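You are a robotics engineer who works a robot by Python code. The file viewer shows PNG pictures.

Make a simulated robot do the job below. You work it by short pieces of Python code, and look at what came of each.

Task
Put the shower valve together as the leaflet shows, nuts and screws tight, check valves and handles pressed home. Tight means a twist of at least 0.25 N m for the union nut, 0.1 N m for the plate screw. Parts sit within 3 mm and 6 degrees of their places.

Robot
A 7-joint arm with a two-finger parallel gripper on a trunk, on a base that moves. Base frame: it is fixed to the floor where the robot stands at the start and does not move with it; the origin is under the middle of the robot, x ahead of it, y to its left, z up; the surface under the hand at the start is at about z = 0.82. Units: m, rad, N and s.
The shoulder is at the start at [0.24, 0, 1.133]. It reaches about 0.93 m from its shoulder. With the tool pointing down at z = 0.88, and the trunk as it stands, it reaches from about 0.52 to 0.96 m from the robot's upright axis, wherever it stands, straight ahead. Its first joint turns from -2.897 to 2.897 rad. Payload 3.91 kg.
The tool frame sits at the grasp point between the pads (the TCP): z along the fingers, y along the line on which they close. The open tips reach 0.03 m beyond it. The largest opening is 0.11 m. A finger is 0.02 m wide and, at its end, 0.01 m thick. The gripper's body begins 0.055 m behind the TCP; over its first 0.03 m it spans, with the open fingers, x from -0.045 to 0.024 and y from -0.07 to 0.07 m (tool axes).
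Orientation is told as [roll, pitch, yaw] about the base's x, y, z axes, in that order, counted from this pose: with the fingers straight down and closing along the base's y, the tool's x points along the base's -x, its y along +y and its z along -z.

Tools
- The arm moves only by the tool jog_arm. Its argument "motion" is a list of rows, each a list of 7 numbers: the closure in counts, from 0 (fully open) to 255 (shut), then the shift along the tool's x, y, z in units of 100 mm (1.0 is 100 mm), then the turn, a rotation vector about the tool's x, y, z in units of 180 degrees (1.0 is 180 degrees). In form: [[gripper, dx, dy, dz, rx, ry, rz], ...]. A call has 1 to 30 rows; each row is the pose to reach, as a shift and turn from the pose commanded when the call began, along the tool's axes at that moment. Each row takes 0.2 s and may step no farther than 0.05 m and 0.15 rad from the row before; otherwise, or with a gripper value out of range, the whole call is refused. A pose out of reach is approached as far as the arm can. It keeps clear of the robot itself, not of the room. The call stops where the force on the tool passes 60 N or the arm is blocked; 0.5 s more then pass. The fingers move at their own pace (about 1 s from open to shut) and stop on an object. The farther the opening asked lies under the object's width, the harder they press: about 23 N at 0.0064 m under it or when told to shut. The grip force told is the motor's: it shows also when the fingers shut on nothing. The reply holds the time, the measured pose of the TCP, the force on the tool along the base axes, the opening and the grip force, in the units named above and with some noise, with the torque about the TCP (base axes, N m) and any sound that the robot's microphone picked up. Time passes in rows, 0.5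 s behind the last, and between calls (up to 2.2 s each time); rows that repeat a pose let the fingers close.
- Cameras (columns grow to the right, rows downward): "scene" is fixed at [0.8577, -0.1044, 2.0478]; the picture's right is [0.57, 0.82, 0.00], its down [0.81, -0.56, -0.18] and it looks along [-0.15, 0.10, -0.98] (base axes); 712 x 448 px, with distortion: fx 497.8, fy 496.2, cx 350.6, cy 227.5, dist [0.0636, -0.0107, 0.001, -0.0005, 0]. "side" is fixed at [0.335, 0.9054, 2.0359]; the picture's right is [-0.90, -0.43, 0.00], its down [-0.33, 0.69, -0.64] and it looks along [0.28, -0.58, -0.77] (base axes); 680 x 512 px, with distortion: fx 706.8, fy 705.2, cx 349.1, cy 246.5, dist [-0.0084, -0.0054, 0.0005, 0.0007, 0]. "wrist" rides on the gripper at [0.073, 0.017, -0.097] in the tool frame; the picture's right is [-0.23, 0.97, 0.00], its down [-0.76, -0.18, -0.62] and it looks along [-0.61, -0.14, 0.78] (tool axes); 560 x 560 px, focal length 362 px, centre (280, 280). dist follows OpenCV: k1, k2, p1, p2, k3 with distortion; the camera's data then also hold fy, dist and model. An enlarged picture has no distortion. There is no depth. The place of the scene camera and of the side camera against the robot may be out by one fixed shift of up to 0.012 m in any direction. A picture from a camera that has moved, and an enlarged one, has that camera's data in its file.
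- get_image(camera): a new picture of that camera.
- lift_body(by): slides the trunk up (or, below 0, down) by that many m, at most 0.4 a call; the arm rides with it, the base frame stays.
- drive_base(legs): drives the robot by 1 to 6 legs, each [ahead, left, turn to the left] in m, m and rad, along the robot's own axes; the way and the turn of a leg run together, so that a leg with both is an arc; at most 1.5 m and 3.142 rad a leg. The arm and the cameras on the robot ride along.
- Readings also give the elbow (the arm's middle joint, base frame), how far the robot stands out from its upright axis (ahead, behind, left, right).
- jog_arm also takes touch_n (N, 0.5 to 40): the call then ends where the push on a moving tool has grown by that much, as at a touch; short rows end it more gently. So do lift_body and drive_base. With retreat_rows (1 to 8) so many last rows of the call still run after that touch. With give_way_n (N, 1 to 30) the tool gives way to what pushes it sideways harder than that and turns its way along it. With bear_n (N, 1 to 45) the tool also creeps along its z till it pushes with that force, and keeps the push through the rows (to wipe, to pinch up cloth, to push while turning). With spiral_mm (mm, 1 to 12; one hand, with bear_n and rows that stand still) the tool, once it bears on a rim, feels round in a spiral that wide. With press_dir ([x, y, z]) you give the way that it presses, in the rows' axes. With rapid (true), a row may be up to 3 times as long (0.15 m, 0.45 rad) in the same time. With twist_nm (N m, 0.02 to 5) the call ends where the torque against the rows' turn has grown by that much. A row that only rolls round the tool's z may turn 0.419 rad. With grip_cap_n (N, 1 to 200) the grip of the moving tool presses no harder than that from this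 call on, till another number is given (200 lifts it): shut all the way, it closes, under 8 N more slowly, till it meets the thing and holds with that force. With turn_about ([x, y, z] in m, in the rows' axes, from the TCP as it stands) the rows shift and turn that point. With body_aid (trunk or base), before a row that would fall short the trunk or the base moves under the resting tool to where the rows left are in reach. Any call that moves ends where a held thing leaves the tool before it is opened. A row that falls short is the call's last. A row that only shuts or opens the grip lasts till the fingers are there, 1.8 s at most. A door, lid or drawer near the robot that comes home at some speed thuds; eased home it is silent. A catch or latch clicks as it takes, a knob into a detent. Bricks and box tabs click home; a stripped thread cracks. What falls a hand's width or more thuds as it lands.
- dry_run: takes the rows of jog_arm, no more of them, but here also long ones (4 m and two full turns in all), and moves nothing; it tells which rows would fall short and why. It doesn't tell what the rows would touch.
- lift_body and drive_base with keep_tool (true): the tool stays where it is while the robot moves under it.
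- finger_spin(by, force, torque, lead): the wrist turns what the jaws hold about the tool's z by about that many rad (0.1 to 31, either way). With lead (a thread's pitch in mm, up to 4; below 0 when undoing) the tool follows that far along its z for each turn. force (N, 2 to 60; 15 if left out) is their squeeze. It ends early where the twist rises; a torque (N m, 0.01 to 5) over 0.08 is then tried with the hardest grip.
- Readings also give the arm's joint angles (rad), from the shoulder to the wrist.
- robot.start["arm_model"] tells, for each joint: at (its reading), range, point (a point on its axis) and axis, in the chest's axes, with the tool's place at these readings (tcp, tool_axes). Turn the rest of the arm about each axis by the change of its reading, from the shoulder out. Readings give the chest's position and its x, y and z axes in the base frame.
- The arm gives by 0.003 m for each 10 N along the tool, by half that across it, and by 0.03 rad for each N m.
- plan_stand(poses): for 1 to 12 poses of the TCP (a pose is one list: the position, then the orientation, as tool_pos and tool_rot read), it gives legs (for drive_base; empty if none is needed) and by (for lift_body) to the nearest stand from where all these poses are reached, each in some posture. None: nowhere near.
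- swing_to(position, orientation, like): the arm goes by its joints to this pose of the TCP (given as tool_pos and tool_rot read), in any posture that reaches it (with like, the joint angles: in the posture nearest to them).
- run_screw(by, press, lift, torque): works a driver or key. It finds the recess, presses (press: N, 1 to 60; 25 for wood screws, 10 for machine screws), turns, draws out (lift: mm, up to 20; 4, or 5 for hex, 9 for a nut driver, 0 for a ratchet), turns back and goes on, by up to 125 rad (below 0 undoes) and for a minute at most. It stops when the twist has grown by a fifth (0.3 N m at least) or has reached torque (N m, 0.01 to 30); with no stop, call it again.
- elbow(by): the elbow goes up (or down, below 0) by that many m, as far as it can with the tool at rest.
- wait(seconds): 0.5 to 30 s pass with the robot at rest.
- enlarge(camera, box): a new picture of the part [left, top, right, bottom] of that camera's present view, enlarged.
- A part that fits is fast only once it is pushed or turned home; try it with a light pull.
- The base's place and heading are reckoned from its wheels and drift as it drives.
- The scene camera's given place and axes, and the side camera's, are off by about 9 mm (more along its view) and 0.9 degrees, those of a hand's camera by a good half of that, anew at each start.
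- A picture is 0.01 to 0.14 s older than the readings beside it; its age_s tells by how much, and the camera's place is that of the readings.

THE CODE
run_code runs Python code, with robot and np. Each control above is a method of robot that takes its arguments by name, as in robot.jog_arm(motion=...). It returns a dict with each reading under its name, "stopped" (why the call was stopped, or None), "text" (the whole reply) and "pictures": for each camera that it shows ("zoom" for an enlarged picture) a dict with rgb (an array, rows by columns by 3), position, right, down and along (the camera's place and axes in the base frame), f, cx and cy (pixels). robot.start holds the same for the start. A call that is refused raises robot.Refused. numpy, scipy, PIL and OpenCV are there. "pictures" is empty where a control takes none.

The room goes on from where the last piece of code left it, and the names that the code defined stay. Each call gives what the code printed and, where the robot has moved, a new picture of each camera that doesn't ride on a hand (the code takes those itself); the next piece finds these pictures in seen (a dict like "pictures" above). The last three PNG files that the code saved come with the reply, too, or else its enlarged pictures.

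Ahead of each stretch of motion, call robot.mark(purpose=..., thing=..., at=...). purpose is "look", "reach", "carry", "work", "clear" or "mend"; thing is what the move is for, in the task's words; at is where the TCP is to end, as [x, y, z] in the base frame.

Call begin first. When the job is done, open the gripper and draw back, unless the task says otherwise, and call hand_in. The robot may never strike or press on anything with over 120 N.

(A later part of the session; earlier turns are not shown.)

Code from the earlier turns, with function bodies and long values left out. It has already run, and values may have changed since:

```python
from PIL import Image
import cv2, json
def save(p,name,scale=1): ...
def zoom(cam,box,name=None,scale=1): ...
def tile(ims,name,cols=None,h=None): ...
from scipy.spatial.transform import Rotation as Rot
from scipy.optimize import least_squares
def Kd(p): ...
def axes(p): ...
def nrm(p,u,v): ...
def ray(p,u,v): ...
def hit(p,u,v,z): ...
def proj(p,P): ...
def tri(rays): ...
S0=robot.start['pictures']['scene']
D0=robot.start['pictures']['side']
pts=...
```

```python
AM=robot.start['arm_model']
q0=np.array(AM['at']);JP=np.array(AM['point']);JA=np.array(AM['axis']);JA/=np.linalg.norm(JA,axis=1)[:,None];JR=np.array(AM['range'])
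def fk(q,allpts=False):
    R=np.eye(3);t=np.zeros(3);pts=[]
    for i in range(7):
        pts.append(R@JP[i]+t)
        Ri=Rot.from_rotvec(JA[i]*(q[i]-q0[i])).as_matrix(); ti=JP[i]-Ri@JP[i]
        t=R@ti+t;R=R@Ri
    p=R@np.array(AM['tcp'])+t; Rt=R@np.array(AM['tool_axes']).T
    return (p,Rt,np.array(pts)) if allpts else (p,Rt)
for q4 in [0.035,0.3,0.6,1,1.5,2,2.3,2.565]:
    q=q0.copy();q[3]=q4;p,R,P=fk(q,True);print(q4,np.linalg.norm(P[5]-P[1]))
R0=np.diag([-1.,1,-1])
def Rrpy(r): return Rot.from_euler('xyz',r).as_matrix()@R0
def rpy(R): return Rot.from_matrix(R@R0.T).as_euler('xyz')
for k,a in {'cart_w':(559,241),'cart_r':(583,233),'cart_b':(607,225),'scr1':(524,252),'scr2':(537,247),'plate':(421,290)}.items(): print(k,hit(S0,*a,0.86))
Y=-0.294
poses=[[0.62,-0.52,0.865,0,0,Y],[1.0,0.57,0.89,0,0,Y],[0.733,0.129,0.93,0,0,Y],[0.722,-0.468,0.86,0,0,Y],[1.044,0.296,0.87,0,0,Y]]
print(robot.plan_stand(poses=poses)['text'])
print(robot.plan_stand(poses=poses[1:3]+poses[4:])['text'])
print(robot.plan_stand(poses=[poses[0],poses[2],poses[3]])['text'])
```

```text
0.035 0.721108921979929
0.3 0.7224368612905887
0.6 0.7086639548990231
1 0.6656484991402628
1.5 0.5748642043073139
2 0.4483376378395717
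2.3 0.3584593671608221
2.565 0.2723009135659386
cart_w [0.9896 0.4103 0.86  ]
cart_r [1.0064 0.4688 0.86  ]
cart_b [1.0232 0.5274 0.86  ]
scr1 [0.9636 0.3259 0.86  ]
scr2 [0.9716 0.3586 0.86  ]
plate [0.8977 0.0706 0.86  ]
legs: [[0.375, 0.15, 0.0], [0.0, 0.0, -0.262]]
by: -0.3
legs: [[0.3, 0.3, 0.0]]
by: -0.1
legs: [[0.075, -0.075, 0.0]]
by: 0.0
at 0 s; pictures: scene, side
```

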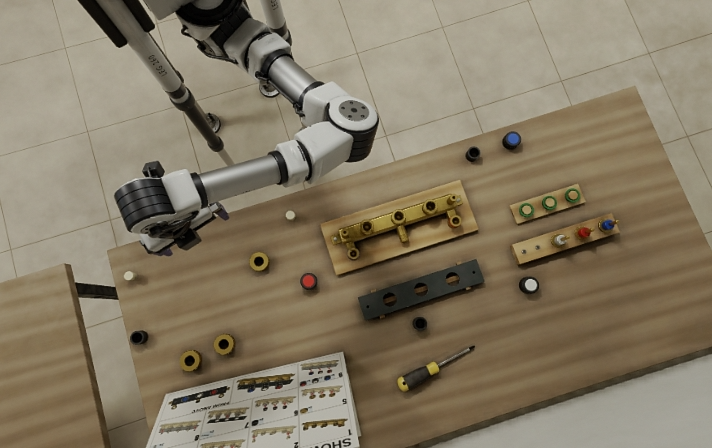

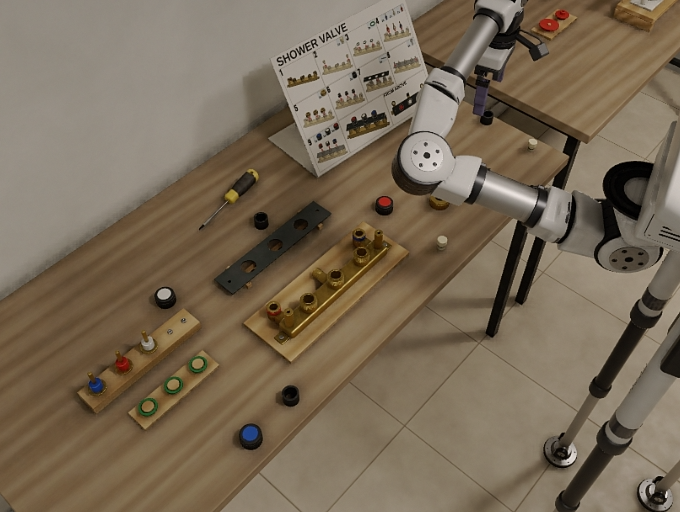

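```python
from scipy.ndimage import map_coordinates, gaussian_filter, gaussian_filter1d
CAL={'scene':np.zeros(6),'side':np.zeros(6),'wrist':np.zeros(6)}   # rotvec, shift in camera axes
SIZE={'scene':(712,448),'side':(680,512),'wrist':(560,560)}
STAND=[0]; DRIFT={0:np.zeros(4)}   # world = Rz(a) about (0.75,0.1)*odo + (dx,dy,dz)
PIV=np.array([0.75,0.1,0])
def drift_T(d):
    R=Rot.from_rotvec([0,0,d[3]]).as_matrix(); return R,PIV-R@PIV+d[:3]
def campose(cam,Rn,tn,stand,cal=None,drift=None):
    c=(cal or CAL)[cam]; R=Rn@Rot.from_rotvec(c[:3]).as_matrix(); t=tn+Rn@c[3:]
    if cam=='wrist' and stand:
        Rd,td=drift_T((drift or DRIFT)[stand]); R=Rd@R;t=Rd@t+td
    return R,t
def tag(p,cam):
    p=dict(p);p['cam']=cam;p['Rn']=axes(p);p['tn']=np.array(p['position'],float);p['stand']=STAND[0];return cor(p)
def cor(p):
    R,t=campose(p['cam'],p['Rn'],p['tn'],p['stand']); p['position']=t;p['right'],p['down'],p['along']=R.T;return p
def full(cam): return tag(robot.get_image(camera=cam)['pictures'][cam],cam)
def zoom(cam,box,name=None,scale=1):
    z=tag(robot.enlarge(camera=cam,box=[float(b) for b in box])['pictures']['zoom'],cam)
    if name: save(z,name,scale)
    return z
FIX={'scene':tag(S0,'scene'),'side':tag(D0,'side')}
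def look(cam,P,half=0.02,base=None,mag=6):
    b=cor(base if base is not None else (FIX[cam] if cam in FIX else full(cam)))
    P=np.array(P,float);u,v=proj(b,P);W,H=SIZE[cam]
    dep=(P-b['position'])@b['along']
    if dep<=0 or not(0<u<W and 0<v<H): return None
    hh=min(max(H/mag/2,half*b['f']/dep),H/2);hw=hh*W/H
    u=np.clip(u,hw,W-hw);v=np.clip(v,hh,H-hh)
    return zoom(cam,[int(u-hw),int(v-hh),min(W,int(np.ceil(u+hw))),min(H,int(np.ceil(v+hh)))])
def samp(p,P,blur=0):
    q=proj(p,P.reshape(-1,3)); im=p['rgb'].astype(np.float32)
    if blur: im=cv2.GaussianBlur(im,(0,0),blur)
    o=np.stack([map_coordinates(im[...,c],[q[:,1],q[:,0]],order=1,mode='constant') for c in range(3)],-1)
    return o.reshape(P.shape[:-1]+(3,))
def rect(p,P,half=0.02,n=320,gam=0.7):
    # up = +x, left = +y
    g=np.linspace(half,-half,n);X,Y=np.meshgrid(g,g,indexing='ij')
    o=samp(p,np.stack([P[0]+X,P[1]+Y,np.full_like(X,P[2])],-1))
    return np.ascontiguousarray((255*(o/255)**gam).astype(np.uint8))
def fitc(p,P,r,w=0.003,pol=0,chan=None,arc=None,fixr=False,it=3):
    P=np.array(P,float);th=np.linspace(0,2*np.pi,120,endpoint=False)
    if arc is not None: th=np.radians(np.concatenate([np.arange(a,b,2.) for a,b in arc]))
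    D=np.stack([np.cos(th),np.sin(th),0*th],-1);r_in=r
    rng=np.random.default_rng(0)
    for k in range(it):
        s=np.linspace(-w,w,81);o=samp(p,P+D[:,None,:]*np.maximum(r+s,0)[None,:,None],blur=0.7)
        o=np.sqrt(o)
        if chan is not None: o=(o@np.array(chan,float))[...,None]
        pix=np.linalg.norm(P-p['position'])/p['f']
        g=gaussian_filter1d(o,max(1,0.8*pix/(s[1]-s[0])),axis=1,order=1,mode='nearest')
        g=np.linalg.norm(g,axis=-1) if pol==0 else np.maximum(pol*g.mean(-1),0)
        i=np.clip(g.argmax(1),1,len(s)-2);a=np.arange(len(th))
        den=g[a,i-1]-2*g[a,i]+g[a,i+1]; off=np.clip(0.5*(g[a,i-1]-g[a,i+1])/np.where(abs(den)<1e-9,-1e-9,den),-1,1)
        E=P[:2]+D[:,:2]*(r+s[i]+off*(s[1]-s[0]))[:,None]
        tol=max(0.00015,0.6*pix);best=None
        for _ in range(150):
            T=E[rng.choice(len(E),3,replace=False)]
            try: c=np.linalg.solve(np.c_[2*T,np.ones(3)],(T**2).sum(1))
            except: continue
            rr=np.sqrt(max(c[2]+c[0]**2+c[1]**2,0))
            if abs(rr-r_in)>(0.0007 if fixr else max(w,0.0015)): continue
            sc=np.exp(-((np.linalg.norm(E-c[:2],axis=1)-rr)/tol)**2/2).sum()
            if best is None or sc>best[0]: best=(sc,c[0],c[1],rr)
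        if best is None: return dict(P=P,r=r,q=0,E=E,rms=9)
        f=lambda x: np.linalg.norm(E-x[:2],axis=1)-(r_in if fixr else x[2])
        x=least_squares(f,best[1:],loss='cauchy',f_scale=tol,x_scale=1e-3).x
        P=np.array([x[0],x[1],P[2]]);r=r_in if fixr else x[2];res=f(x);inl=abs(res)<2*tol
        w=max(w*0.45,2.2*pix,0.0005)
    return dict(P=P,r=r,q=inl.mean(),E=E,rms=np.sqrt((res[inl]**2).mean()) if inl.any() else 9)
def show(p,f,half=None,label='',n=300):
    half=half or f['r']*1.5+0.004;P=f['P'];im=rect(p,P,half,n);k=(n-1)/2/half
    for e in f['E'][::2]: cv2.circle(im,(int(round((n-1)/2-(e[1]-P[1])*k)),int(round((n-1)/2-(e[0]-P[0])*k))),1,(0,255,255),-1)
    for a in np.linspace(0,2*np.pi,24,endpoint=False): cv2.circle(im,(int(round((n-1)/2+f['r']*k*np.cos(a))),int(round((n-1)/2+f['r']*k*np.sin(a)))),1,(255,0,255),-1)
    cv2.drawMarker(im,(n//2,n//2),(255,0,0),0,8);cv2.putText(im,f"{label} d{f['r']*2000:.1f} q{f['q']:.2f}",(3,14),0,0.45,(255,255,255),1);return im
# seed pixels (full-picture coordinates)
seed={
'b_blue':((367.6,226.4),(362,251.5),0.0105),'b_mid':((399.1,215.5),(335,274.5),0.0105),'b_red':((430.4,205.7),(308,298.5),0.0105),
'in_blue':((354.2,254.5),(358,232.8),0.008),'in_red':((455,221),(273,306.5),0.008),
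'post_blue':((346,231.5),(378.5,232),0.003),'post_red':((453,197),(288,311.5),0.003),
'cv1':((290,215),(442,240),0.011),'cv2':((129,276),(532,143),0.011),'redH':((309,282),(384,202),0.013),'blueH':((513,139.5),(250,435),0.013),'whiteH':((531,285),(164,294.5),0.013),
'seal1':((527,210),(198,362),0.0145),'seal2':((549,203),(173,383),0.0145),'seal3':((572,195),(147,405),0.0145),
'sl1':((473.5,152.5),(290,393),0.0115),'sl2':((420,323),(261,217),0.0115),'sl3':((137.5,338),(487,114),0.0115)}
PT={};ims=[[],[]]
for k,(a,b,r) in seed.items():
    X,e=tri([ray(S0,*a),ray(D0,*b)]);PT[k]=X
    for j,(cam,uv) in enumerate((('scene',a),('side',b))):
        P=hit(FIX[cam],*uv,X[2]);z=look(cam,P);im=rect(z,P,0.025,200);cv2.putText(im,k,(3,14),0,0.45,(255,255,255),1);cv2.drawMarker(im,(100,100),(255,0,0),0,8);ims[j].append(im)
tile(ims[0],'a.png',6);tile(ims[1],'b.png',6)
```

```text
at 0 s; pictures: a.png, b.png
```

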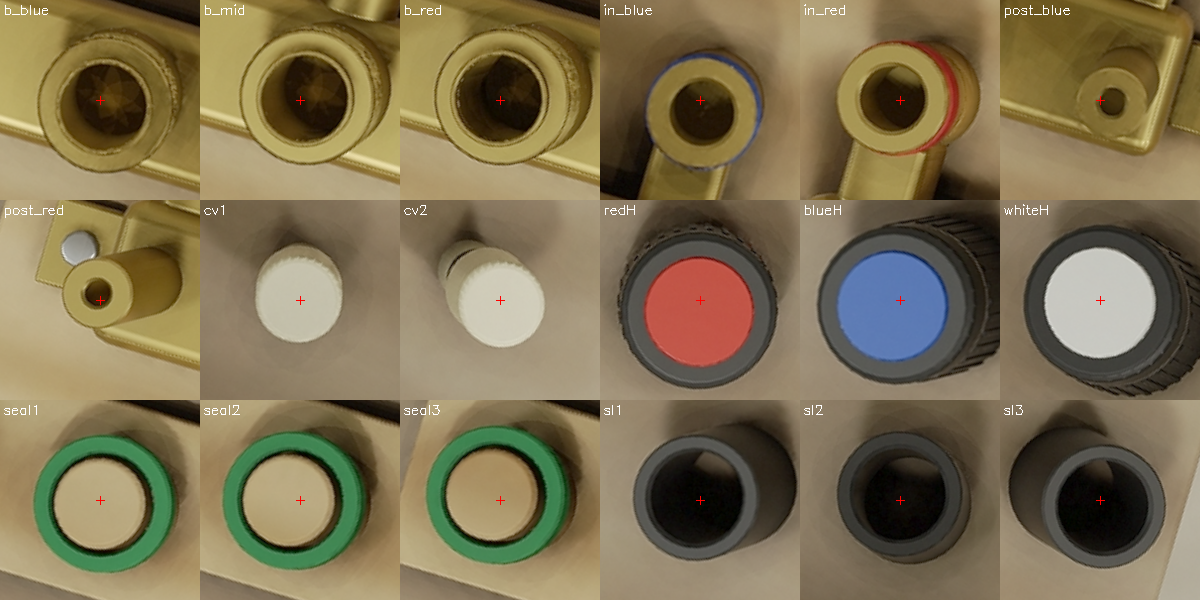

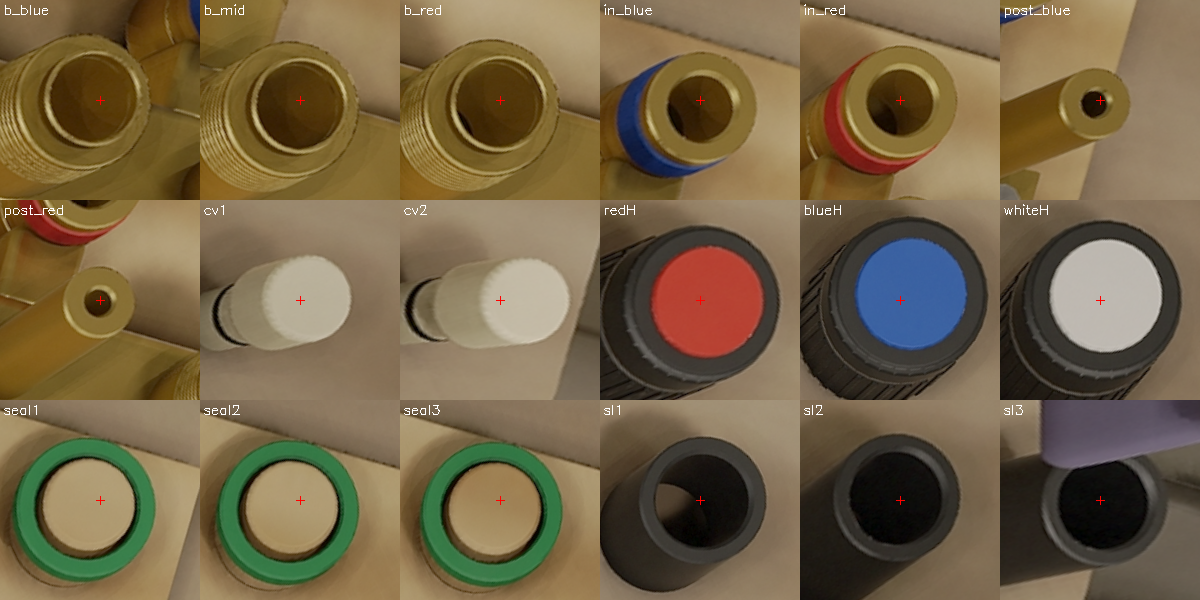

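```python
OBS=[]
def addobs(p,name,f,sig=None):
    cor(p);X=(f['P']-p['position'])@axes(p)
    OBS.append(dict(cam=p['cam'],Rn=p['Rn'],tn=p['tn'],stand=p['stand'],name=name,d=X/np.linalg.norm(X),rr=f['r']/np.linalg.norm(X),sig=sig or 0.00015,shot=tuple(np.round(p['tn'],3))))
offs={'scene':{'b_blue':(104,106,.0105,1),'b_mid':(307,98,.0105,1),'b_red':(501,98,.0105,1),'in_blue':(704,113,.0077,1),'in_red':(894,97,.0082,1),'post_blue':(1112,101,.0034,1),'post_red':(97,294,.0035,1),
'cv1':(298,300,.0105,-1),'cv2':(502,304,.0105,-1),'redH':(698,312,.0136,0),'blueH':(893,305,.0136,0),'whiteH':(1100,302,.0136,0),'seal1':(103,503,.0172,0),'seal2':(292,501,.0172,0),'seal3':(495,494,.0172,0),'sl1':(696,498,.0118,1),'sl2':(899,493,.012,1),'sl3':(1111,506,.012,1)},
'side':{'b_blue':(94,99,.011,1),'b_mid':(301,105,.011,1),'b_red':(500,102,.011,1),'in_blue':(703,103,.0082,1),'in_red':(900,102,.0082,1),'post_blue':(1095,103,.0034,1),'post_red':(99,301,.0035,1),
'cv1':(308,298,.0105,-1),'cv2':(526,301,.0105,-1),'redH':(707,302,.0138,0),'blueH':(911,294,.0138,0),'whiteH':(1106,296,.0138,0),'seal1':(86,508,.0174,0),'seal2':(289,511,.0174,0),'seal3':(492,511,.0174,0),'sl1':(702,501,.0118,1),'sl2':(896,497,.0118,1),'sl3':(1103,504,.0118,1)}}
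for j,cam in enumerate(('scene','side')):
    ims=[]
    for k,(u,v,r,pol) in offs[cam].items():
        P=hit(FIX[cam],*seed[k][j],PT[k][2]);P=P+np.array([-(v%200-99.5),-(u%200-99.5),0])*0.05/199
        z=look(cam,P);chan=None
        if k.startswith('seal'): chan=(1,-1,0);pol=1
        f=fitc(z,P,r,w=0.0012,pol=pol,chan=chan);ims.append(show(z,f,label=k,n=220))
        addobs(z,k,f,0.0002 if k[0:2] not in('cv','b_','in') else 0.0003)
    tile(ims,'ab'[j]+'.png',6)
```

```text
at 0 s; pictures: a.png, b.png
```

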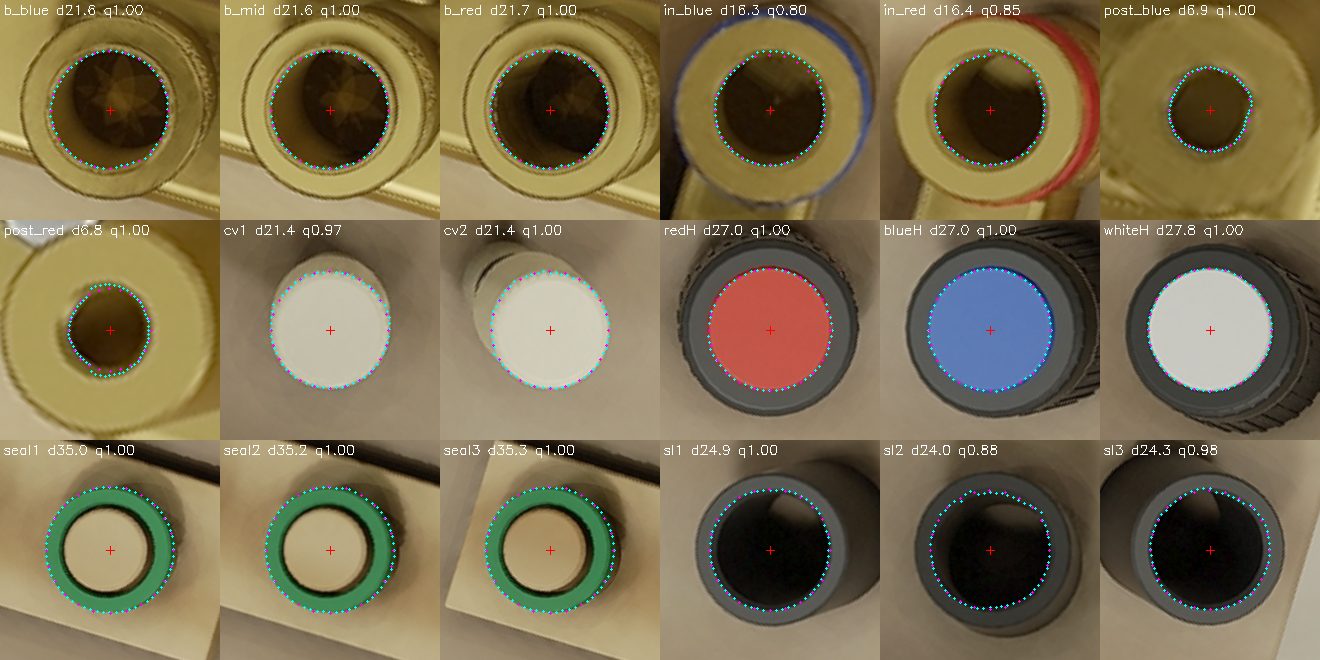

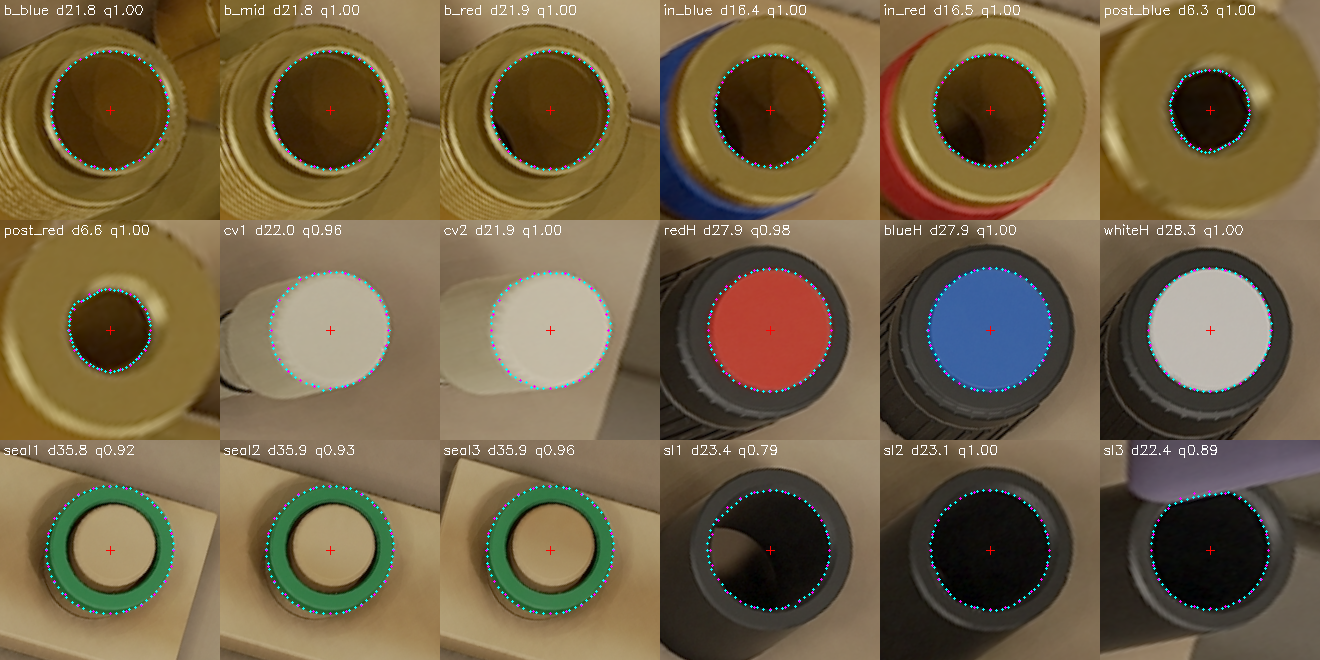

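```python
def zgroup(n):
    for g in ('b_','in_','post_','cv','seal','sl','nut','cart','scr','ph_','pb_','pin_','cap'):
        if n.startswith(g) and not n.endswith('*'): return g
    if n.endswith('H'): return 'H'
    return n
TOBS=[]  # wrist-camera observations of points fixed in the tool: (P_tool, dir in cam, sigma m)
W0=full('wrist');st=robot.start
Rt=Rrpy(st['tool_rot']);RTC=Rt.T@W0['Rn'];TTC=Rt.T@(W0['tn']-np.array(st['tool_pos']));print(RTC.T,TTC)
ZFIX={}
def ba(verbose=True):
    names=sorted({o['name'] for o in OBS});groups=sorted({zgroup(n) for n in names});stands=sorted({o['stand'] for o in OBS if o['cam']=='wrist' and o['stand']})
    shots=sorted({o['shot'] for o in OBS if o['cam']=='wrist'})
    ni={n:i for i,n in enumerate(names)};gi={g:i for i,g in enumerate(groups)};si={s:i for i,s in enumerate(shots)}
    x0=np.r_[CAL['scene'],CAL['side'],CAL['wrist'],np.concatenate([PT[n][:2] for n in names]),[np.mean([PT[n][2] for n in names if zgroup(n)==g]) for g in groups],np.concatenate([DRIFT[s] for s in stands]) if stands else [],np.zeros(6*len(shots))]
    a=18;b=a+2*len(names);c=b+len(groups);e=c+4*len(stands)
    I=np.array([ni[o['name']] for o in OBS]);G=np.array([gi[zgroup(o['name'])] for o in OBS]);Rn=np.array([o['Rn'] for o in OBS]);tn=np.array([o['tn'] for o in OBS]);dd=np.array([o['d'] for o in OBS]);sg=np.array([o['sig'] for o in OBS])
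    C=np.array([['scene','side','wrist'].index(o['cam']) for o in OBS]);SH=np.array([si[o['shot']] if o['cam']=='wrist' else len(shots) for o in OBS]);ST=np.array([stands.index(o['stand']) if o['cam']=='wrist' and o['stand'] else len(stands) for o in OBS])
    e1=np.cross(dd,[0,1,0]);e1/=np.linalg.norm(e1,axis=1)[:,None];e2=np.cross(dd,e1)
    def raw(x):
        P=np.c_[x[a:b].reshape(-1,2)[I],x[b:c][G]]
        cal=x[:18].reshape(3,6)[C]+np.r_[x[e:],np.zeros(6)].reshape(-1,6)[SH]
        dr=np.r_[x[c:e],np.zeros(4)].reshape(-1,4)[ST]
        P=Rot.from_rotvec(np.c_[0*dr[:,:2],-dr[:,3]]).apply(P-PIV-dr[:,:3])+PIV
        X=np.einsum('nij,ni->nj',Rn,P-tn)-cal[:,3:];X=Rot.from_rotvec(-cal[:,:3]).apply(X)
        return np.c_[(X*e1).sum(1),(X*e2).sum(1)]
    def rob(r): return np.sign(r)*np.sqrt(2*4*(np.sqrt(1+r*r/4)-1))
    def f(x):
        r=[rob((raw(x)/sg[:,None]).ravel())]
        r.append(x[:18]/np.r_[[.01]*3,[.009]*3,[.01]*3,[.009]*3,[.006]*3,[.003]*3])
        r.append(x[c:e]/np.tile([.02,.02,.0007,.03],len(stands)))
        r.append(x[e:]/np.tile([.0008]*3+[.0002]*3,len(shots)))
        for P,d,s in TOBS:
            X=Rot.from_rotvec(-x[12:15]).apply(RTC.T@(P-TTC)-x[15:18]);r.append(np.cross(X,d)/s)
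        for g,(z,s) in ZFIX.items():
            if g in gi: r.append([(x[b+gi[g]]-z)/s])
        return np.concatenate(r)
    sol=least_squares(f,x0,x_scale=1e-3);x=sol.x
    cov=np.linalg.pinv(sol.jac.T@sol.jac);sd=np.sqrt(np.diag(cov))
    for i,k in enumerate(('scene','side','wrist')): CAL[k]=x[6*i:6*i+6].copy()
    for n in names: PT[n]=np.r_[x[a+2*ni[n]:a+2*ni[n]+2],x[b+gi[zgroup(n)]]]
    for i,s in enumerate(stands): DRIFT[s]=x[c+4*i:c+4*i+4].copy()
    res=np.linalg.norm(raw(x),axis=1)
    if verbose:
        for i,k in enumerate(CAL): print(k,CAL[k]*1000,'sd',np.round(sd[6*i:6*i+6]*1000,1),'rms mm',round(1000*np.sqrt((res[C==i]**2).mean()),2))
        for i,s in enumerate(stands): print('drift',s,DRIFT[s]*1000,sd[c+4*i:c+4*i+4]*1000)
        print('big',[(o['cam'],o['name'],round(r*1000,1)) for o,r in zip(OBS,res) if r>max(0.0006,3*o['sig'])])
        print('shot dev',np.abs(x[e:].reshape(-1,6)).max(0)*1000)
        if verbose==2:
            for n in names: print(n,PT[n],np.round(1000*np.r_[sd[a+2*ni[n]:a+2*ni[n]+2],sd[b+gi[zgroup(n)]]],1))
    for p in FIX.values(): cor(p)
for k,a in {'nut1':(259,261),'nut2':(224,344),'nut3':(190,361)}.items(): PT[k]=hit(FIX['scene'],*a,0.85)
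ims=[]
for k in ('nut1','nut2','nut3'):
    z=look('scene',PT[k],0.03);f=fitc(z,PT[k],0.0105,w=0.004,pol=1);ims.append(show(z,f,0.03,k));addobs(z,k,f,0.0002);PT[k]=f['P']
wseed={'cv1':(456,40),'cv2':(22,47),'nut1':(331,128),'redH':(404,205),'sl3':(60,191),'nut2':(218,248),'in_blue':(520,191)}
RAD={'cv':.0108,'nut':.0107,'H':.0138,'sl':.0118,'in_':.0082,'b_':.0108,'post_':.0033,'seal':.0176}
POL={'cv':-1,'nut':1,'H':0,'sl':1,'in_':1,'b_':1,'post_':1,'seal':1}
pend=[]
for k,uv in wseed.items():
    P=hit(W0,*uv,PT[k][2]);z=look('wrist',P,0.03,W0);g=zgroup(k);f=fitc(z,P,RAD[g],w=0.003,pol=POL[g]);ims.append(show(z,f,0.03,k));pend.append((z,k,f));print(k,f['P']-PT[k])
tile(ims,'a.png',5)
def tool2cam(p,Pt):  # pixel of a tool-frame point in a wrist picture
    c=CAL['wrist'];X=Rot.from_rotvec(-c[:3]).apply((np.atleast_2d(Pt)-TTC)@RTC-c[3:]);return np.c_[X[:,0]/X[:,2]*p['f']+p['cx'],X[:,1]/X[:,2]*p['f']+p['cy']]
ZL=zoom('wrist',[105,215,198,308]);ZR=zoom('wrist',[410,150,503,243]);ims=[]
for z,s in ((ZL,-1),(ZR,1)):
    im=(255*(z['rgb']/255)**0.55).astype(np.uint8).copy()
    q=tool2cam(z,np.array([[.01,s*.055,-.03],[.01,s*.055,.03],[-.01,s*.055,.03],[-.01,s*.055,-.03]]));print(q)
    cv2.polylines(im,[np.round(q).astype(np.int32)],False,(0,255,0),1);ims.append(im)
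tile(ims,'b.png')
```

```text
[[-0.2287  0.9735  0.0013]
 [-0.7613 -0.178  -0.6235]
 [-0.6067 -0.1435  0.7818]] [ 0.0739  0.0178 -0.0966]
cv1 [-0.0148 -0.0142  0.    ]
cv2 [-0.0092 -0.0069  0.    ]
nut1 [-0.004  -0.0058  0.    ]
redH [-0.0207 -0.0097  0.    ]
sl3 [-0.0156 -0.0009  0.    ]
nut2 [-0.0024 -0.0013  0.    ]
in_blue [-0.0239 -0.0135  0.    ]
[[-155.4441  823.5237]
 [ 228.474   136.1792]
 [ 353.1559  362.625 ]
 [  61.8897 1070.0929]]
[[ 516.5348  795.1527]
 [  57.4011  174.5775]
 [  55.87    455.3959]
 [ 457.197  1133.7763]]
at 0 s; pictures: a.png, b.png
```

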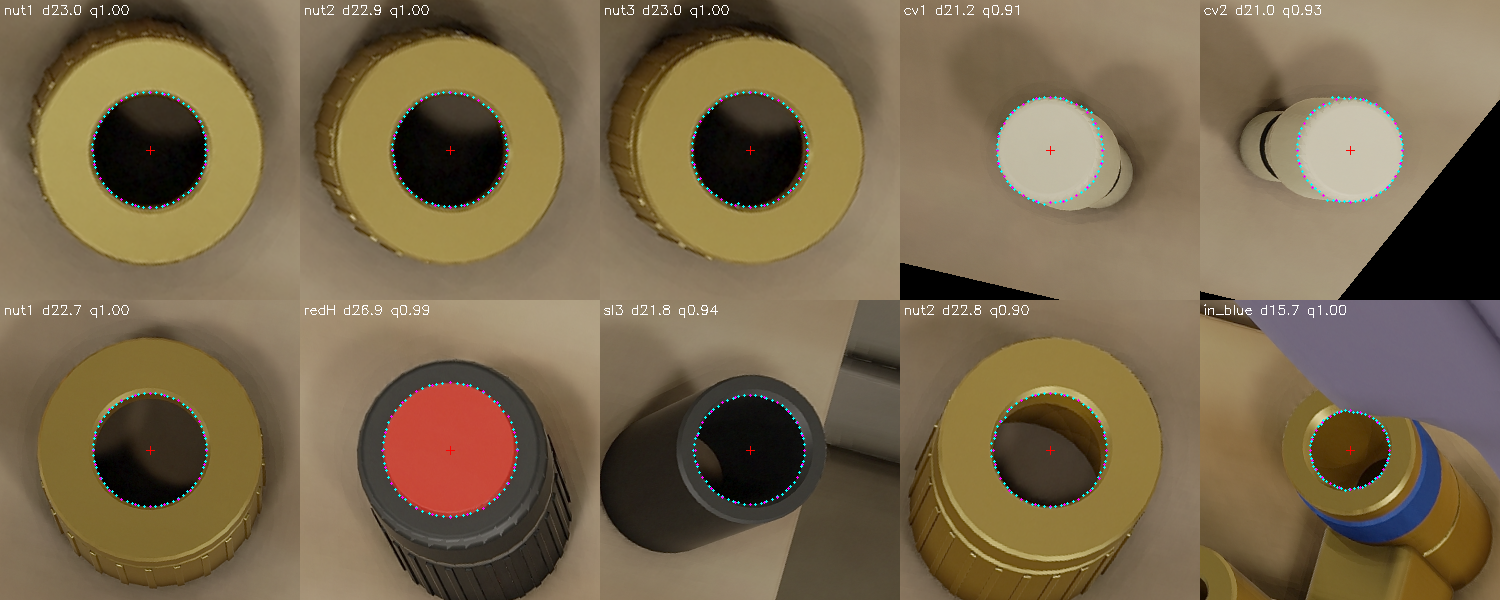

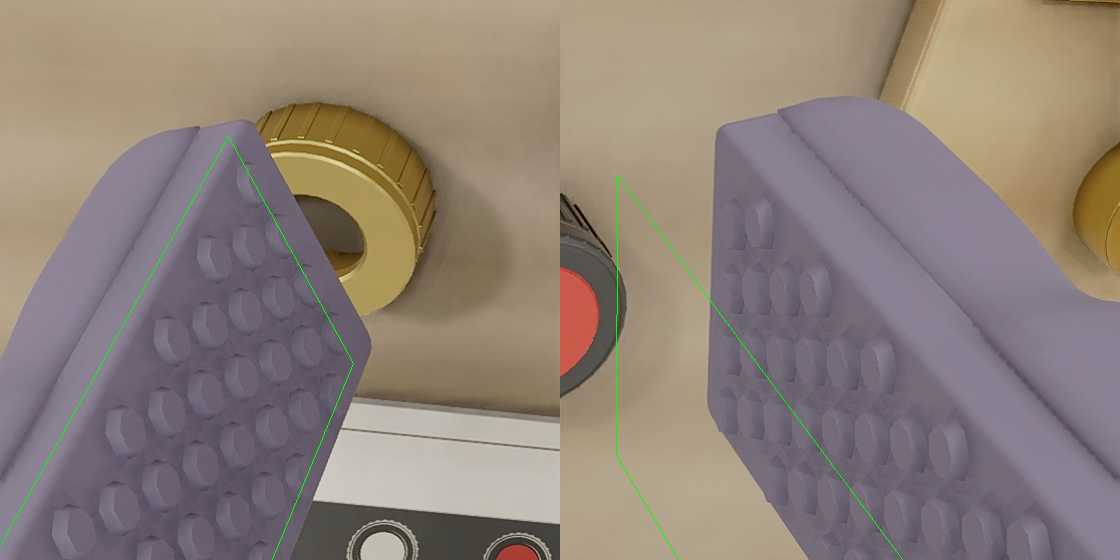

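```python
for z,k,f in pend: addobs(z,k,f,0.0003)
def camdir(p,u,v):
    d=np.array([(u-p['cx'])/p['f'],(v-p['cy'])/p['f'],1.])
    # zoom pictures share the camera's axes
    return d/np.linalg.norm(d)
FC=[(ZL,(243,117),[.01,-.055,.03]),(ZL,(374,347),[-.01,-.055,.03]),(ZR,(157,127),[.01,.055,.03]),(ZR,(147,410),[-.01,.055,.03])]
ba(2)
def cam_in_tool():
    c=CAL['wrist'];return RTC@Rot.from_rotvec(c[:3]).as_matrix(),TTC+RTC@c[3:]
def toolhit(p,u,v,z=0.03,ax=2):
    R,t=cam_in_tool();d=R@camdir(p,u,v);return t+d*(z-t[ax])/d[ax]
for z,uv,P in FC: print(toolhit(z,*uv),P)
```

```text
scene [ -5.6998  -0.2221 -12.9491  -2.0256  -4.2918  -2.5075] sd [2.3 1.7 3.9 3.6 4.  5. ] rms mm 0.09
side [-3.0069  6.2493 -1.5055  6.0659  3.7964  0.6507] sd [1.5 2.7 3.2 5.3 4.2 7.3] rms mm 0.09
wrist [-2.5418 -2.6206  7.2221  0.2611  0.8946  0.7573] sd [3.3 3.2 3.4 2.8 2.8 2.8] rms mm 0.11
big []
shot dev [0.0452 0.0466 0.1284 0.0012 0.004  0.0034]
b_blue [0.7019 0.048  0.8842] [3.2 3.1 4.1]
b_mid [0.7241 0.1253 0.8842] [3.3 3.3 4.1]
b_red [0.7464 0.2026 0.8842] [3.5 3.6 4.1]
blueH [0.7173 0.4857 0.8457] [4.  4.6 4.3]
cv1 [ 0.5689 -0.0883  0.8485] [3.  2.9 4.2]
cv2 [ 0.4794 -0.4858  0.8485] [3.3 3.7 4.2]
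in_blue [ 0.7363 -0.0142  0.8621] [3.2 3.1 4.2]
in_red [0.8086 0.2369 0.8621] [3.7 3.7 4.2]
nut1 [ 0.6214 -0.2139  0.8402] [3.  3.  4.4]
nut2 [ 0.7417 -0.386   0.8402] [3.4 3.4 4.4]
nut3 [ 0.7292 -0.4699  0.8402] [3.5 3.7 4.4]
post_blue [ 0.6867 -0.0054  0.8982] [3.1 3.  4. ]
post_red [0.7617 0.2556 0.8982] [3.6 3.7 4. ]
redH [ 0.7293 -0.14    0.8457] [3.2 3.  4.3]
seal1 [0.8829 0.4039 0.8382] [4.2 4.4 4.3]
seal2 [0.8996 0.4619 0.8382] [4.4 4.7 4.3]
seal3 [0.9163 0.5199 0.8382] [4.5 5.  4.3]
sl1 [0.6914 0.3835 0.8448] [3.7 4.2 4.3]
sl2 [0.9622 0.0259 0.8448] [4.  3.5 4.3]
sl3 [ 0.6153 -0.5423  0.8448] [3.5 3.9 4.3]
whiteH [1.0341 0.2973 0.8457] [4.6 4.3 4.3]
[ 0.0101 -0.0536  0.03  ] [0.01, -0.055, 0.03]
[-0.0101 -0.0533  0.03  ] [-0.01, -0.055, 0.03]
[0.0097 0.0606 0.03  ] [0.01, 0.055, 0.03]
[-0.01    0.0605  0.03  ] [-0.01, 0.055, 0.03]
at 0 s; pictures: none, as the robot has not moved
```

```python
TOBS[:]=[(np.array([P[0],np.sign(P[1])*0.057,P[2]]),camdir(z,*uv),0.0005) for z,uv,P in FC]
ba(1)
from scipy.spatial.transform import Slerp
LAST=[robot.start];GR=[0]
def o2w(p):
    R,t=drift_T(DRIFT[STAND[0]]);return R@np.array(p,float)+t
def w2o(p):
    R,t=drift_T(DRIFT[STAND[0]]);return R.T@(np.array(p,float)-t)
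def pose(n=3):
    # present tool pose in the world frame, from the wrist camera's data (mean of n readings)
    ps=[];Rs=[]
    for _ in range(n):
        p=robot.get_image(camera='wrist')['pictures']['wrist'];R=axes(p)@RTC.T;Rs.append(R);ps.append(np.array(p['position'])-R@TTC)
    R=Rot.from_matrix(np.array(Rs)).mean().as_matrix();Rd,_=drift_T(DRIFT[STAND[0]])
    return o2w(np.mean(ps,0)),Rd@R
def rpose(r=None):
    r=r or LAST[0];Rd,_=drift_T(DRIFT[STAND[0]]);return o2w(r['tool_pos']),Rd@Rrpy(r['tool_rot'])
def cnt(w): return float(np.clip(255*(1-w/0.11),0,255))
def Ry(y): return Rrpy([0,0,y])
def rep(r,tagx=''):
    LAST[0]=r;p,R=rpose(r)
    print(tagx,'t',r['clock'],'pos',p,'rpy',np.round(rpy(R),3),'F',r['contact_force'],'T',r['torque'],'w',r['gripper_width'],'fg',r['finger_force'],'| stop:',r['stopped'])
    known=('clock','tool_pos','tool_rot','contact_force','torque','gripper_width','finger_force','joint angles','elbow','trunk travel','robot x','stands out','chest')
    ex=[l for l in r['text'].split('\n') if not l.startswith(known)]
    if ex: print('   ',ex)
    return r
def torows(Ps,Rs,Gs,p0,Rr):
    return [[float(g),*map(float,Rr.T@(p-p0)*10),*map(float,Rot.from_matrix(Rr.T@R).as_rotvec()/np.pi)] for p,R,g in zip(Ps,Rs,Gs)]
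def plan(way,R1=None,g=None,vmax=0.045,rad=0.04,gspan=(0.1,0.7),rspan=(0.05,0.85),acc=0.016,start=None,vend=None):
    p0,Rr=start or rpose();R1=Rr if R1 is None else R1
    W=[p0]+[np.array(w,float) for w in way];pts=[W[0]]
    for i in range(1,len(W)-1):
        a,b,c=W[i-1:i+2];la,lc=np.linalg.norm(a-b),np.linalg.norm(c-b)
        A=b+(a-b)/la*min(rad,la*(0.5 if i>1 else 0.8));C=b+(c-b)/lc*min(rad,lc*(0.5 if i<len(W)-2 else 0.8))
        pts+=[(1-t)**2*A+2*t*(1-t)*b+t*t*C for t in np.linspace(0,1,12)]
    pts=np.array(pts+[W[-1]]);s=np.r_[0,np.cumsum(np.linalg.norm(np.diff(pts,axis=0),axis=1)+1e-9)];L=s[-1]
    rv=Rot.from_matrix(Rr.T@R1).as_rotvec();ang=np.linalg.norm(rv)
    def prof(n):
        k=np.arange(n)+0.5;v=np.minimum(np.minimum((k+0.3)*acc,(n-k)*acc*0.6),vmax);return v
    def sm(u,sp): return np.clip((u-sp[0])/(sp[1]-sp[0]),0,1)
    n=1
    while True:
        v=prof(n);u=np.cumsum(v)/v.sum();ur=sm(u,rspan)
        if v.sum()>=L and np.diff(np.r_[0,ur]).max()*ang<=0.14: break
        n+=1
    Ps=np.c_[[np.interp(u*L,s,pts[:,j]) for j in range(3)]].T
    Rs=[Rr@Rot.from_rotvec(rv*x).as_matrix() for x in ur]
    g=GR[0] if g is None else g
    Gs=[g if x>=gspan[0] else GR[0] for x in u]
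    return Ps,Rs,Gs,p0,Rr
def move(way,R1=None,g=None,dry=False,kw={},**k):
    Ps,Rs,Gs,p0,Rr=plan(way,R1,g,**k)
    if dry: print(len(Ps),robot.dry_run(motion=torows(Ps,Rs,Gs,p0,Rr)[:30])['text']);return
    for i in range(0,len(Ps),30):
        r=robot.jog_arm(motion=torows(Ps[i:i+30],Rs[i:i+30],Gs[i:i+30],p0,Rr),**kw);GR[0]=Gs[min(i+29,len(Gs)-1)];rep(r,'move')
        if r['stopped']: break
        p0,Rr=Ps[min(i+29,len(Ps)-1)],Rs[min(i+29,len(Ps)-1)]
    return r
def mark(purpose,thing,at): robot.mark(purpose=purpose,thing=thing,at=[float(round(x,4)) for x in w2o(at)])
UP=np.array([0,0,1.])
d=PT['b_red']-PT['b_blue'];YAW=np.arctan2(-d[0],d[1]);print(YAW,PT['cv2'])
print([pose(1)[0] for _ in range(4)])
T=PT['cv2']+UP*0.10
move([T+UP*0.06,T],Ry(YAW),cnt(0.06),dry=True)
```

```text
scene [ -5.707   -0.3494 -13.      -4.3102  -2.2073  -4.244 ] sd [2.3 1.7 3.1 2.7 3.1 4.6] rms mm 0.09
side [-2.9183  6.2572 -1.5446  7.0661  2.079   0.586 ] sd [1.5 2.2 2.6 4.3 3.2 7.2] rms mm 0.09
wrist [-2.7285 -2.8829  7.0404 -3.1171  1.4203  1.2485] sd [3.3 3.  2.6 0.5 0.5 0.7] rms mm 0.11
big []
shot dev [0.0317 0.012  0.1511 0.0034 0.0027 0.0039]
-0.2802143852322247 [ 0.4794 -0.4899  0.8477]
[array([ 0.5667, -0.2582,  1.1524]), array([ 0.5667, -0.2582,  1.1524]), array([ 0.5667, -0.2582,  1.1524]), array([ 0.5667, -0.2582,  1.1524])]
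11 every row is in reach
at 0 s; pictures: scene, side
```

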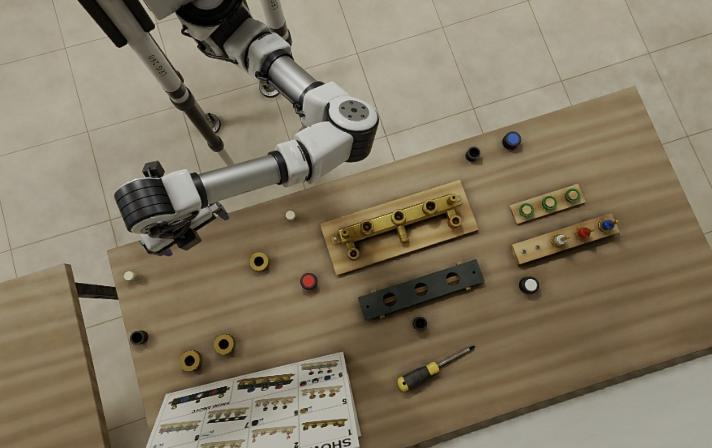

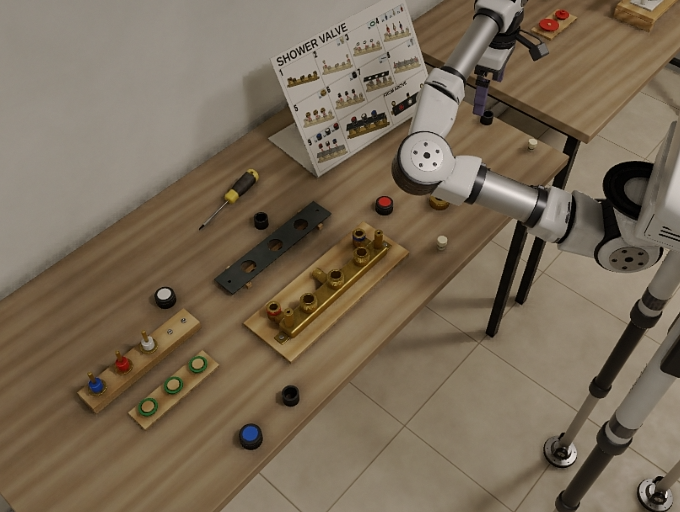

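```python
def wobs(names,w=0.002,add=True,name='a.png',minq=0.7,sig=0.00025,cam='wrist',cols=5):
    W=full(cam);ims=[];out={}
    for k in names:
        g=zgroup(k);z=look(cam,PT[k],RAD[g]*1.6+0.004,W)
        if z is None: continue
        f=fitc(z,PT[k],RAD[g],w=w,pol=POL[g],chan=(1,-1,0) if g=='seal' else None);ims.append(show(z,f,None,k,260));out[k]=(z,f)
        print(k,'d mm',np.round((f['P']-PT[k])[:2]*1000,2),'dia',round(f['r']*2000,2),'q',round(f['q'],2))
        if add and f['q']>=minq: addobs(z,k,f,sig)
    if name and ims: tile(ims,name,cols)
    return W,out
mark('reach','check valve',PT['cv2']+UP*0.02)
T=PT['cv2']+UP*0.085
move([T+UP*0.06,T],Ry(YAW),cnt(0.05))
W,out=wobs(['cv2','sl3','nut2','nut3'],w=0.003,add=False);save(W,'b.png')
```

```text
move t 3.0 pos [ 0.4792 -0.49    0.9322] rpy [-0.001 -0.006 -0.278] F [0.1, 0.0, -0.1] T [0.01, -0.01, 0.01] w 0.0501 fg 0.0 | stop: None
    ["joints allow a turn about the tool's z of: [1.396, -4.538]"]
cv2 d mm [1.36 1.99] dia 22.51 q 0.92
sl3 d mm [2.97 1.69] dia 23.62 q 0.88
nut2 d mm [-0.2   1.44] dia 21.05 q 0.52
nut3 d mm [-2.54  0.98] dia 21.35 q 0.48
at 3 s; pictures: scene, side, a.png, b.png
```

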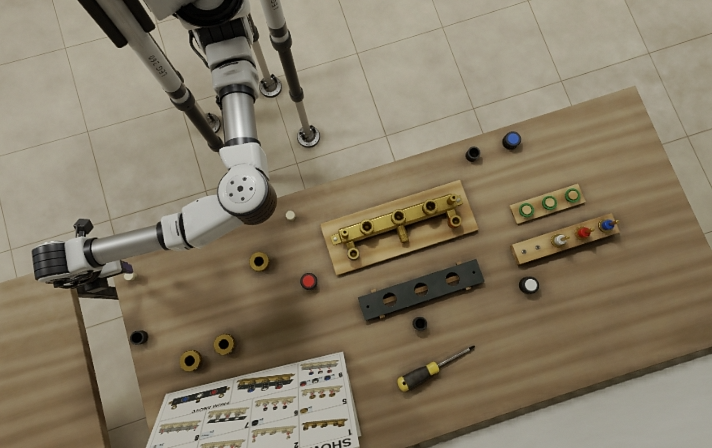

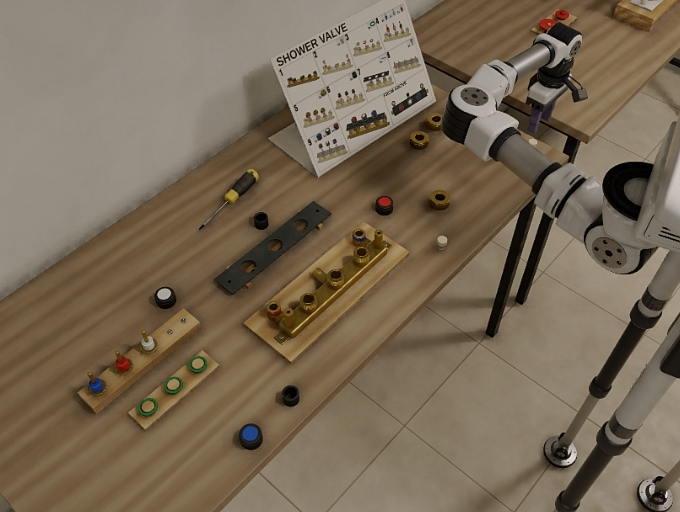

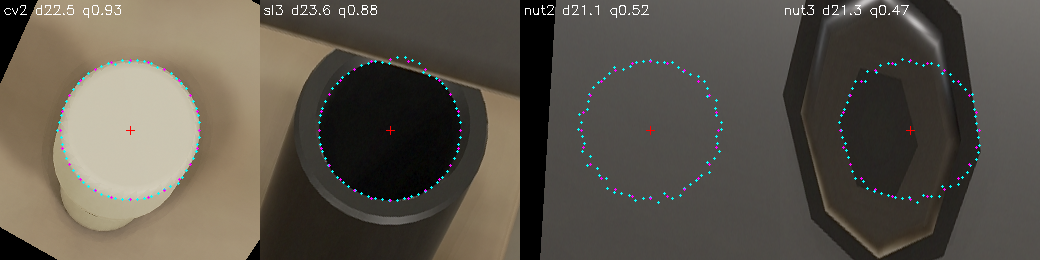

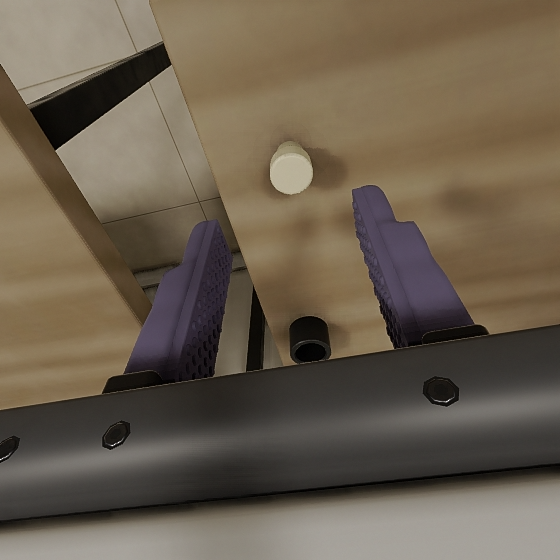

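```python
addobs(*[out['cv2'][0],'cv2',out['cv2'][1]],0.0003);addobs(out['sl3'][0],'sl3',out['sl3'][1],0.0005)
wobs(['nut1','nut2','nut3'],w=0.002,cam='side',name='a.png',sig=0.0003)
def fingers(w,name='b.png'):
    W=full('wrist');ims=[];zs=[]
    for s in (-1,1):
        u,v=tool2cam(W,np.array([0,s*(w/2+0.002),.025]))[0];z=zoom('wrist',[int(u-46),int(v-46),int(u+47),int(v+47)]);zs.append(z)
        im=(255*(z['rgb']/255)**0.55).astype(np.uint8).copy();h=w/2+0.002
        q=tool2cam(z,np.array([[.01,s*h,-.03],[.01,s*h,.03],[-.01,s*h,.03],[-.01,s*h,-.03]]));print(q[1:3].ravel())
        for a in q[1:3]: cv2.drawMarker(im,tuple(np.round(a).astype(int).tolist()),(0,255,0),0,7)
        ims.append(im)
    tile(ims,name);return zs
ba(1);print(PT['cv2'])
ZL2,ZR2=fingers(0.0501)
z=look('side',PT['cv1']-UP*0.015,0.03);z2=look('wrist',PT['cv2']-UP*0.01,0.03)
def elev(p,P,half=0.02,z0=0.81,z1=0.87,res=0.0002,gam=0.7):
    # vertical section through P, facing the camera, with z ticks every 5 mm
    d=P-p['position'];e=np.array([d[1],-d[0],0]);e/=np.linalg.norm(e)
    a=np.arange(-half,half,res);zz=np.arange(z1,z0,-res)
    G=np.array([P[0],P[1],0])+a[None,:,None]*e+zz[:,None,None]*UP
    im=np.ascontiguousarray((255*(samp(p,G)/255)**gam).astype(np.uint8))
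    for t in np.arange(np.ceil(z0*200)/200,z1,0.005):
        y=int(round((z1-t)/res));cv2.line(im,(0,y),(8,y),(0,255,255),1);cv2.putText(im,f'{t*1000:.0f}',(10,y+4),0,0.35,(0,255,255),1)
    for y in range(0,im.shape[0],10): im[y:y+2,len(a)//2]=(255,0,0)
    return im
tile([elev(z,PT['cv1'],z0=0.795,z1=0.87,res=0.00015),elev(look('side',PT['in_red'],0.03),PT['in_red'],z0=0.81,z1=0.885,res=0.00015),elev(look('side',PT['b_mid'],0.03),PT['b_mid'],z0=0.835,z1=0.91,res=0.00015)],'c.png')
```

```text
nut1 d mm [-0.23 -0.45] dia 23.23 q 1.0
nut2 d mm [ 0.1 -0.7] dia 23.15 q 0.98
nut3 d mm [ 0.03 -1.11] dia 23.11 q 1.0
scene [ -6.6091   0.3134 -12.4552  -6.9654  -3.7414   2.0125] sd [2.  1.5 2.4 2.1 2.7 2.3] rms mm 0.1
side [-3.7544  6.4193 -1.2924  8.9072 -1.8134 10.1071] sd [1.2 1.7 2.1 3.2 2.3 4. ] rms mm 0.11
wrist [-3.3    -2.1869  7.9944 -3.2397  1.3539  1.2383] sd [2.5 2.6 1.9 0.5 0.5 0.7] rms mm 0.14
big []
shot dev [0.083  0.1863 0.1526 0.0443 0.0084 0.0153]
[ 0.4796 -0.4874  0.8509]
[236.954  116.3934 333.904  358.1003]
[250.5058 101.6199 284.3032 371.4898]
at 3 s; pictures: a.png, b.png, c.png
```

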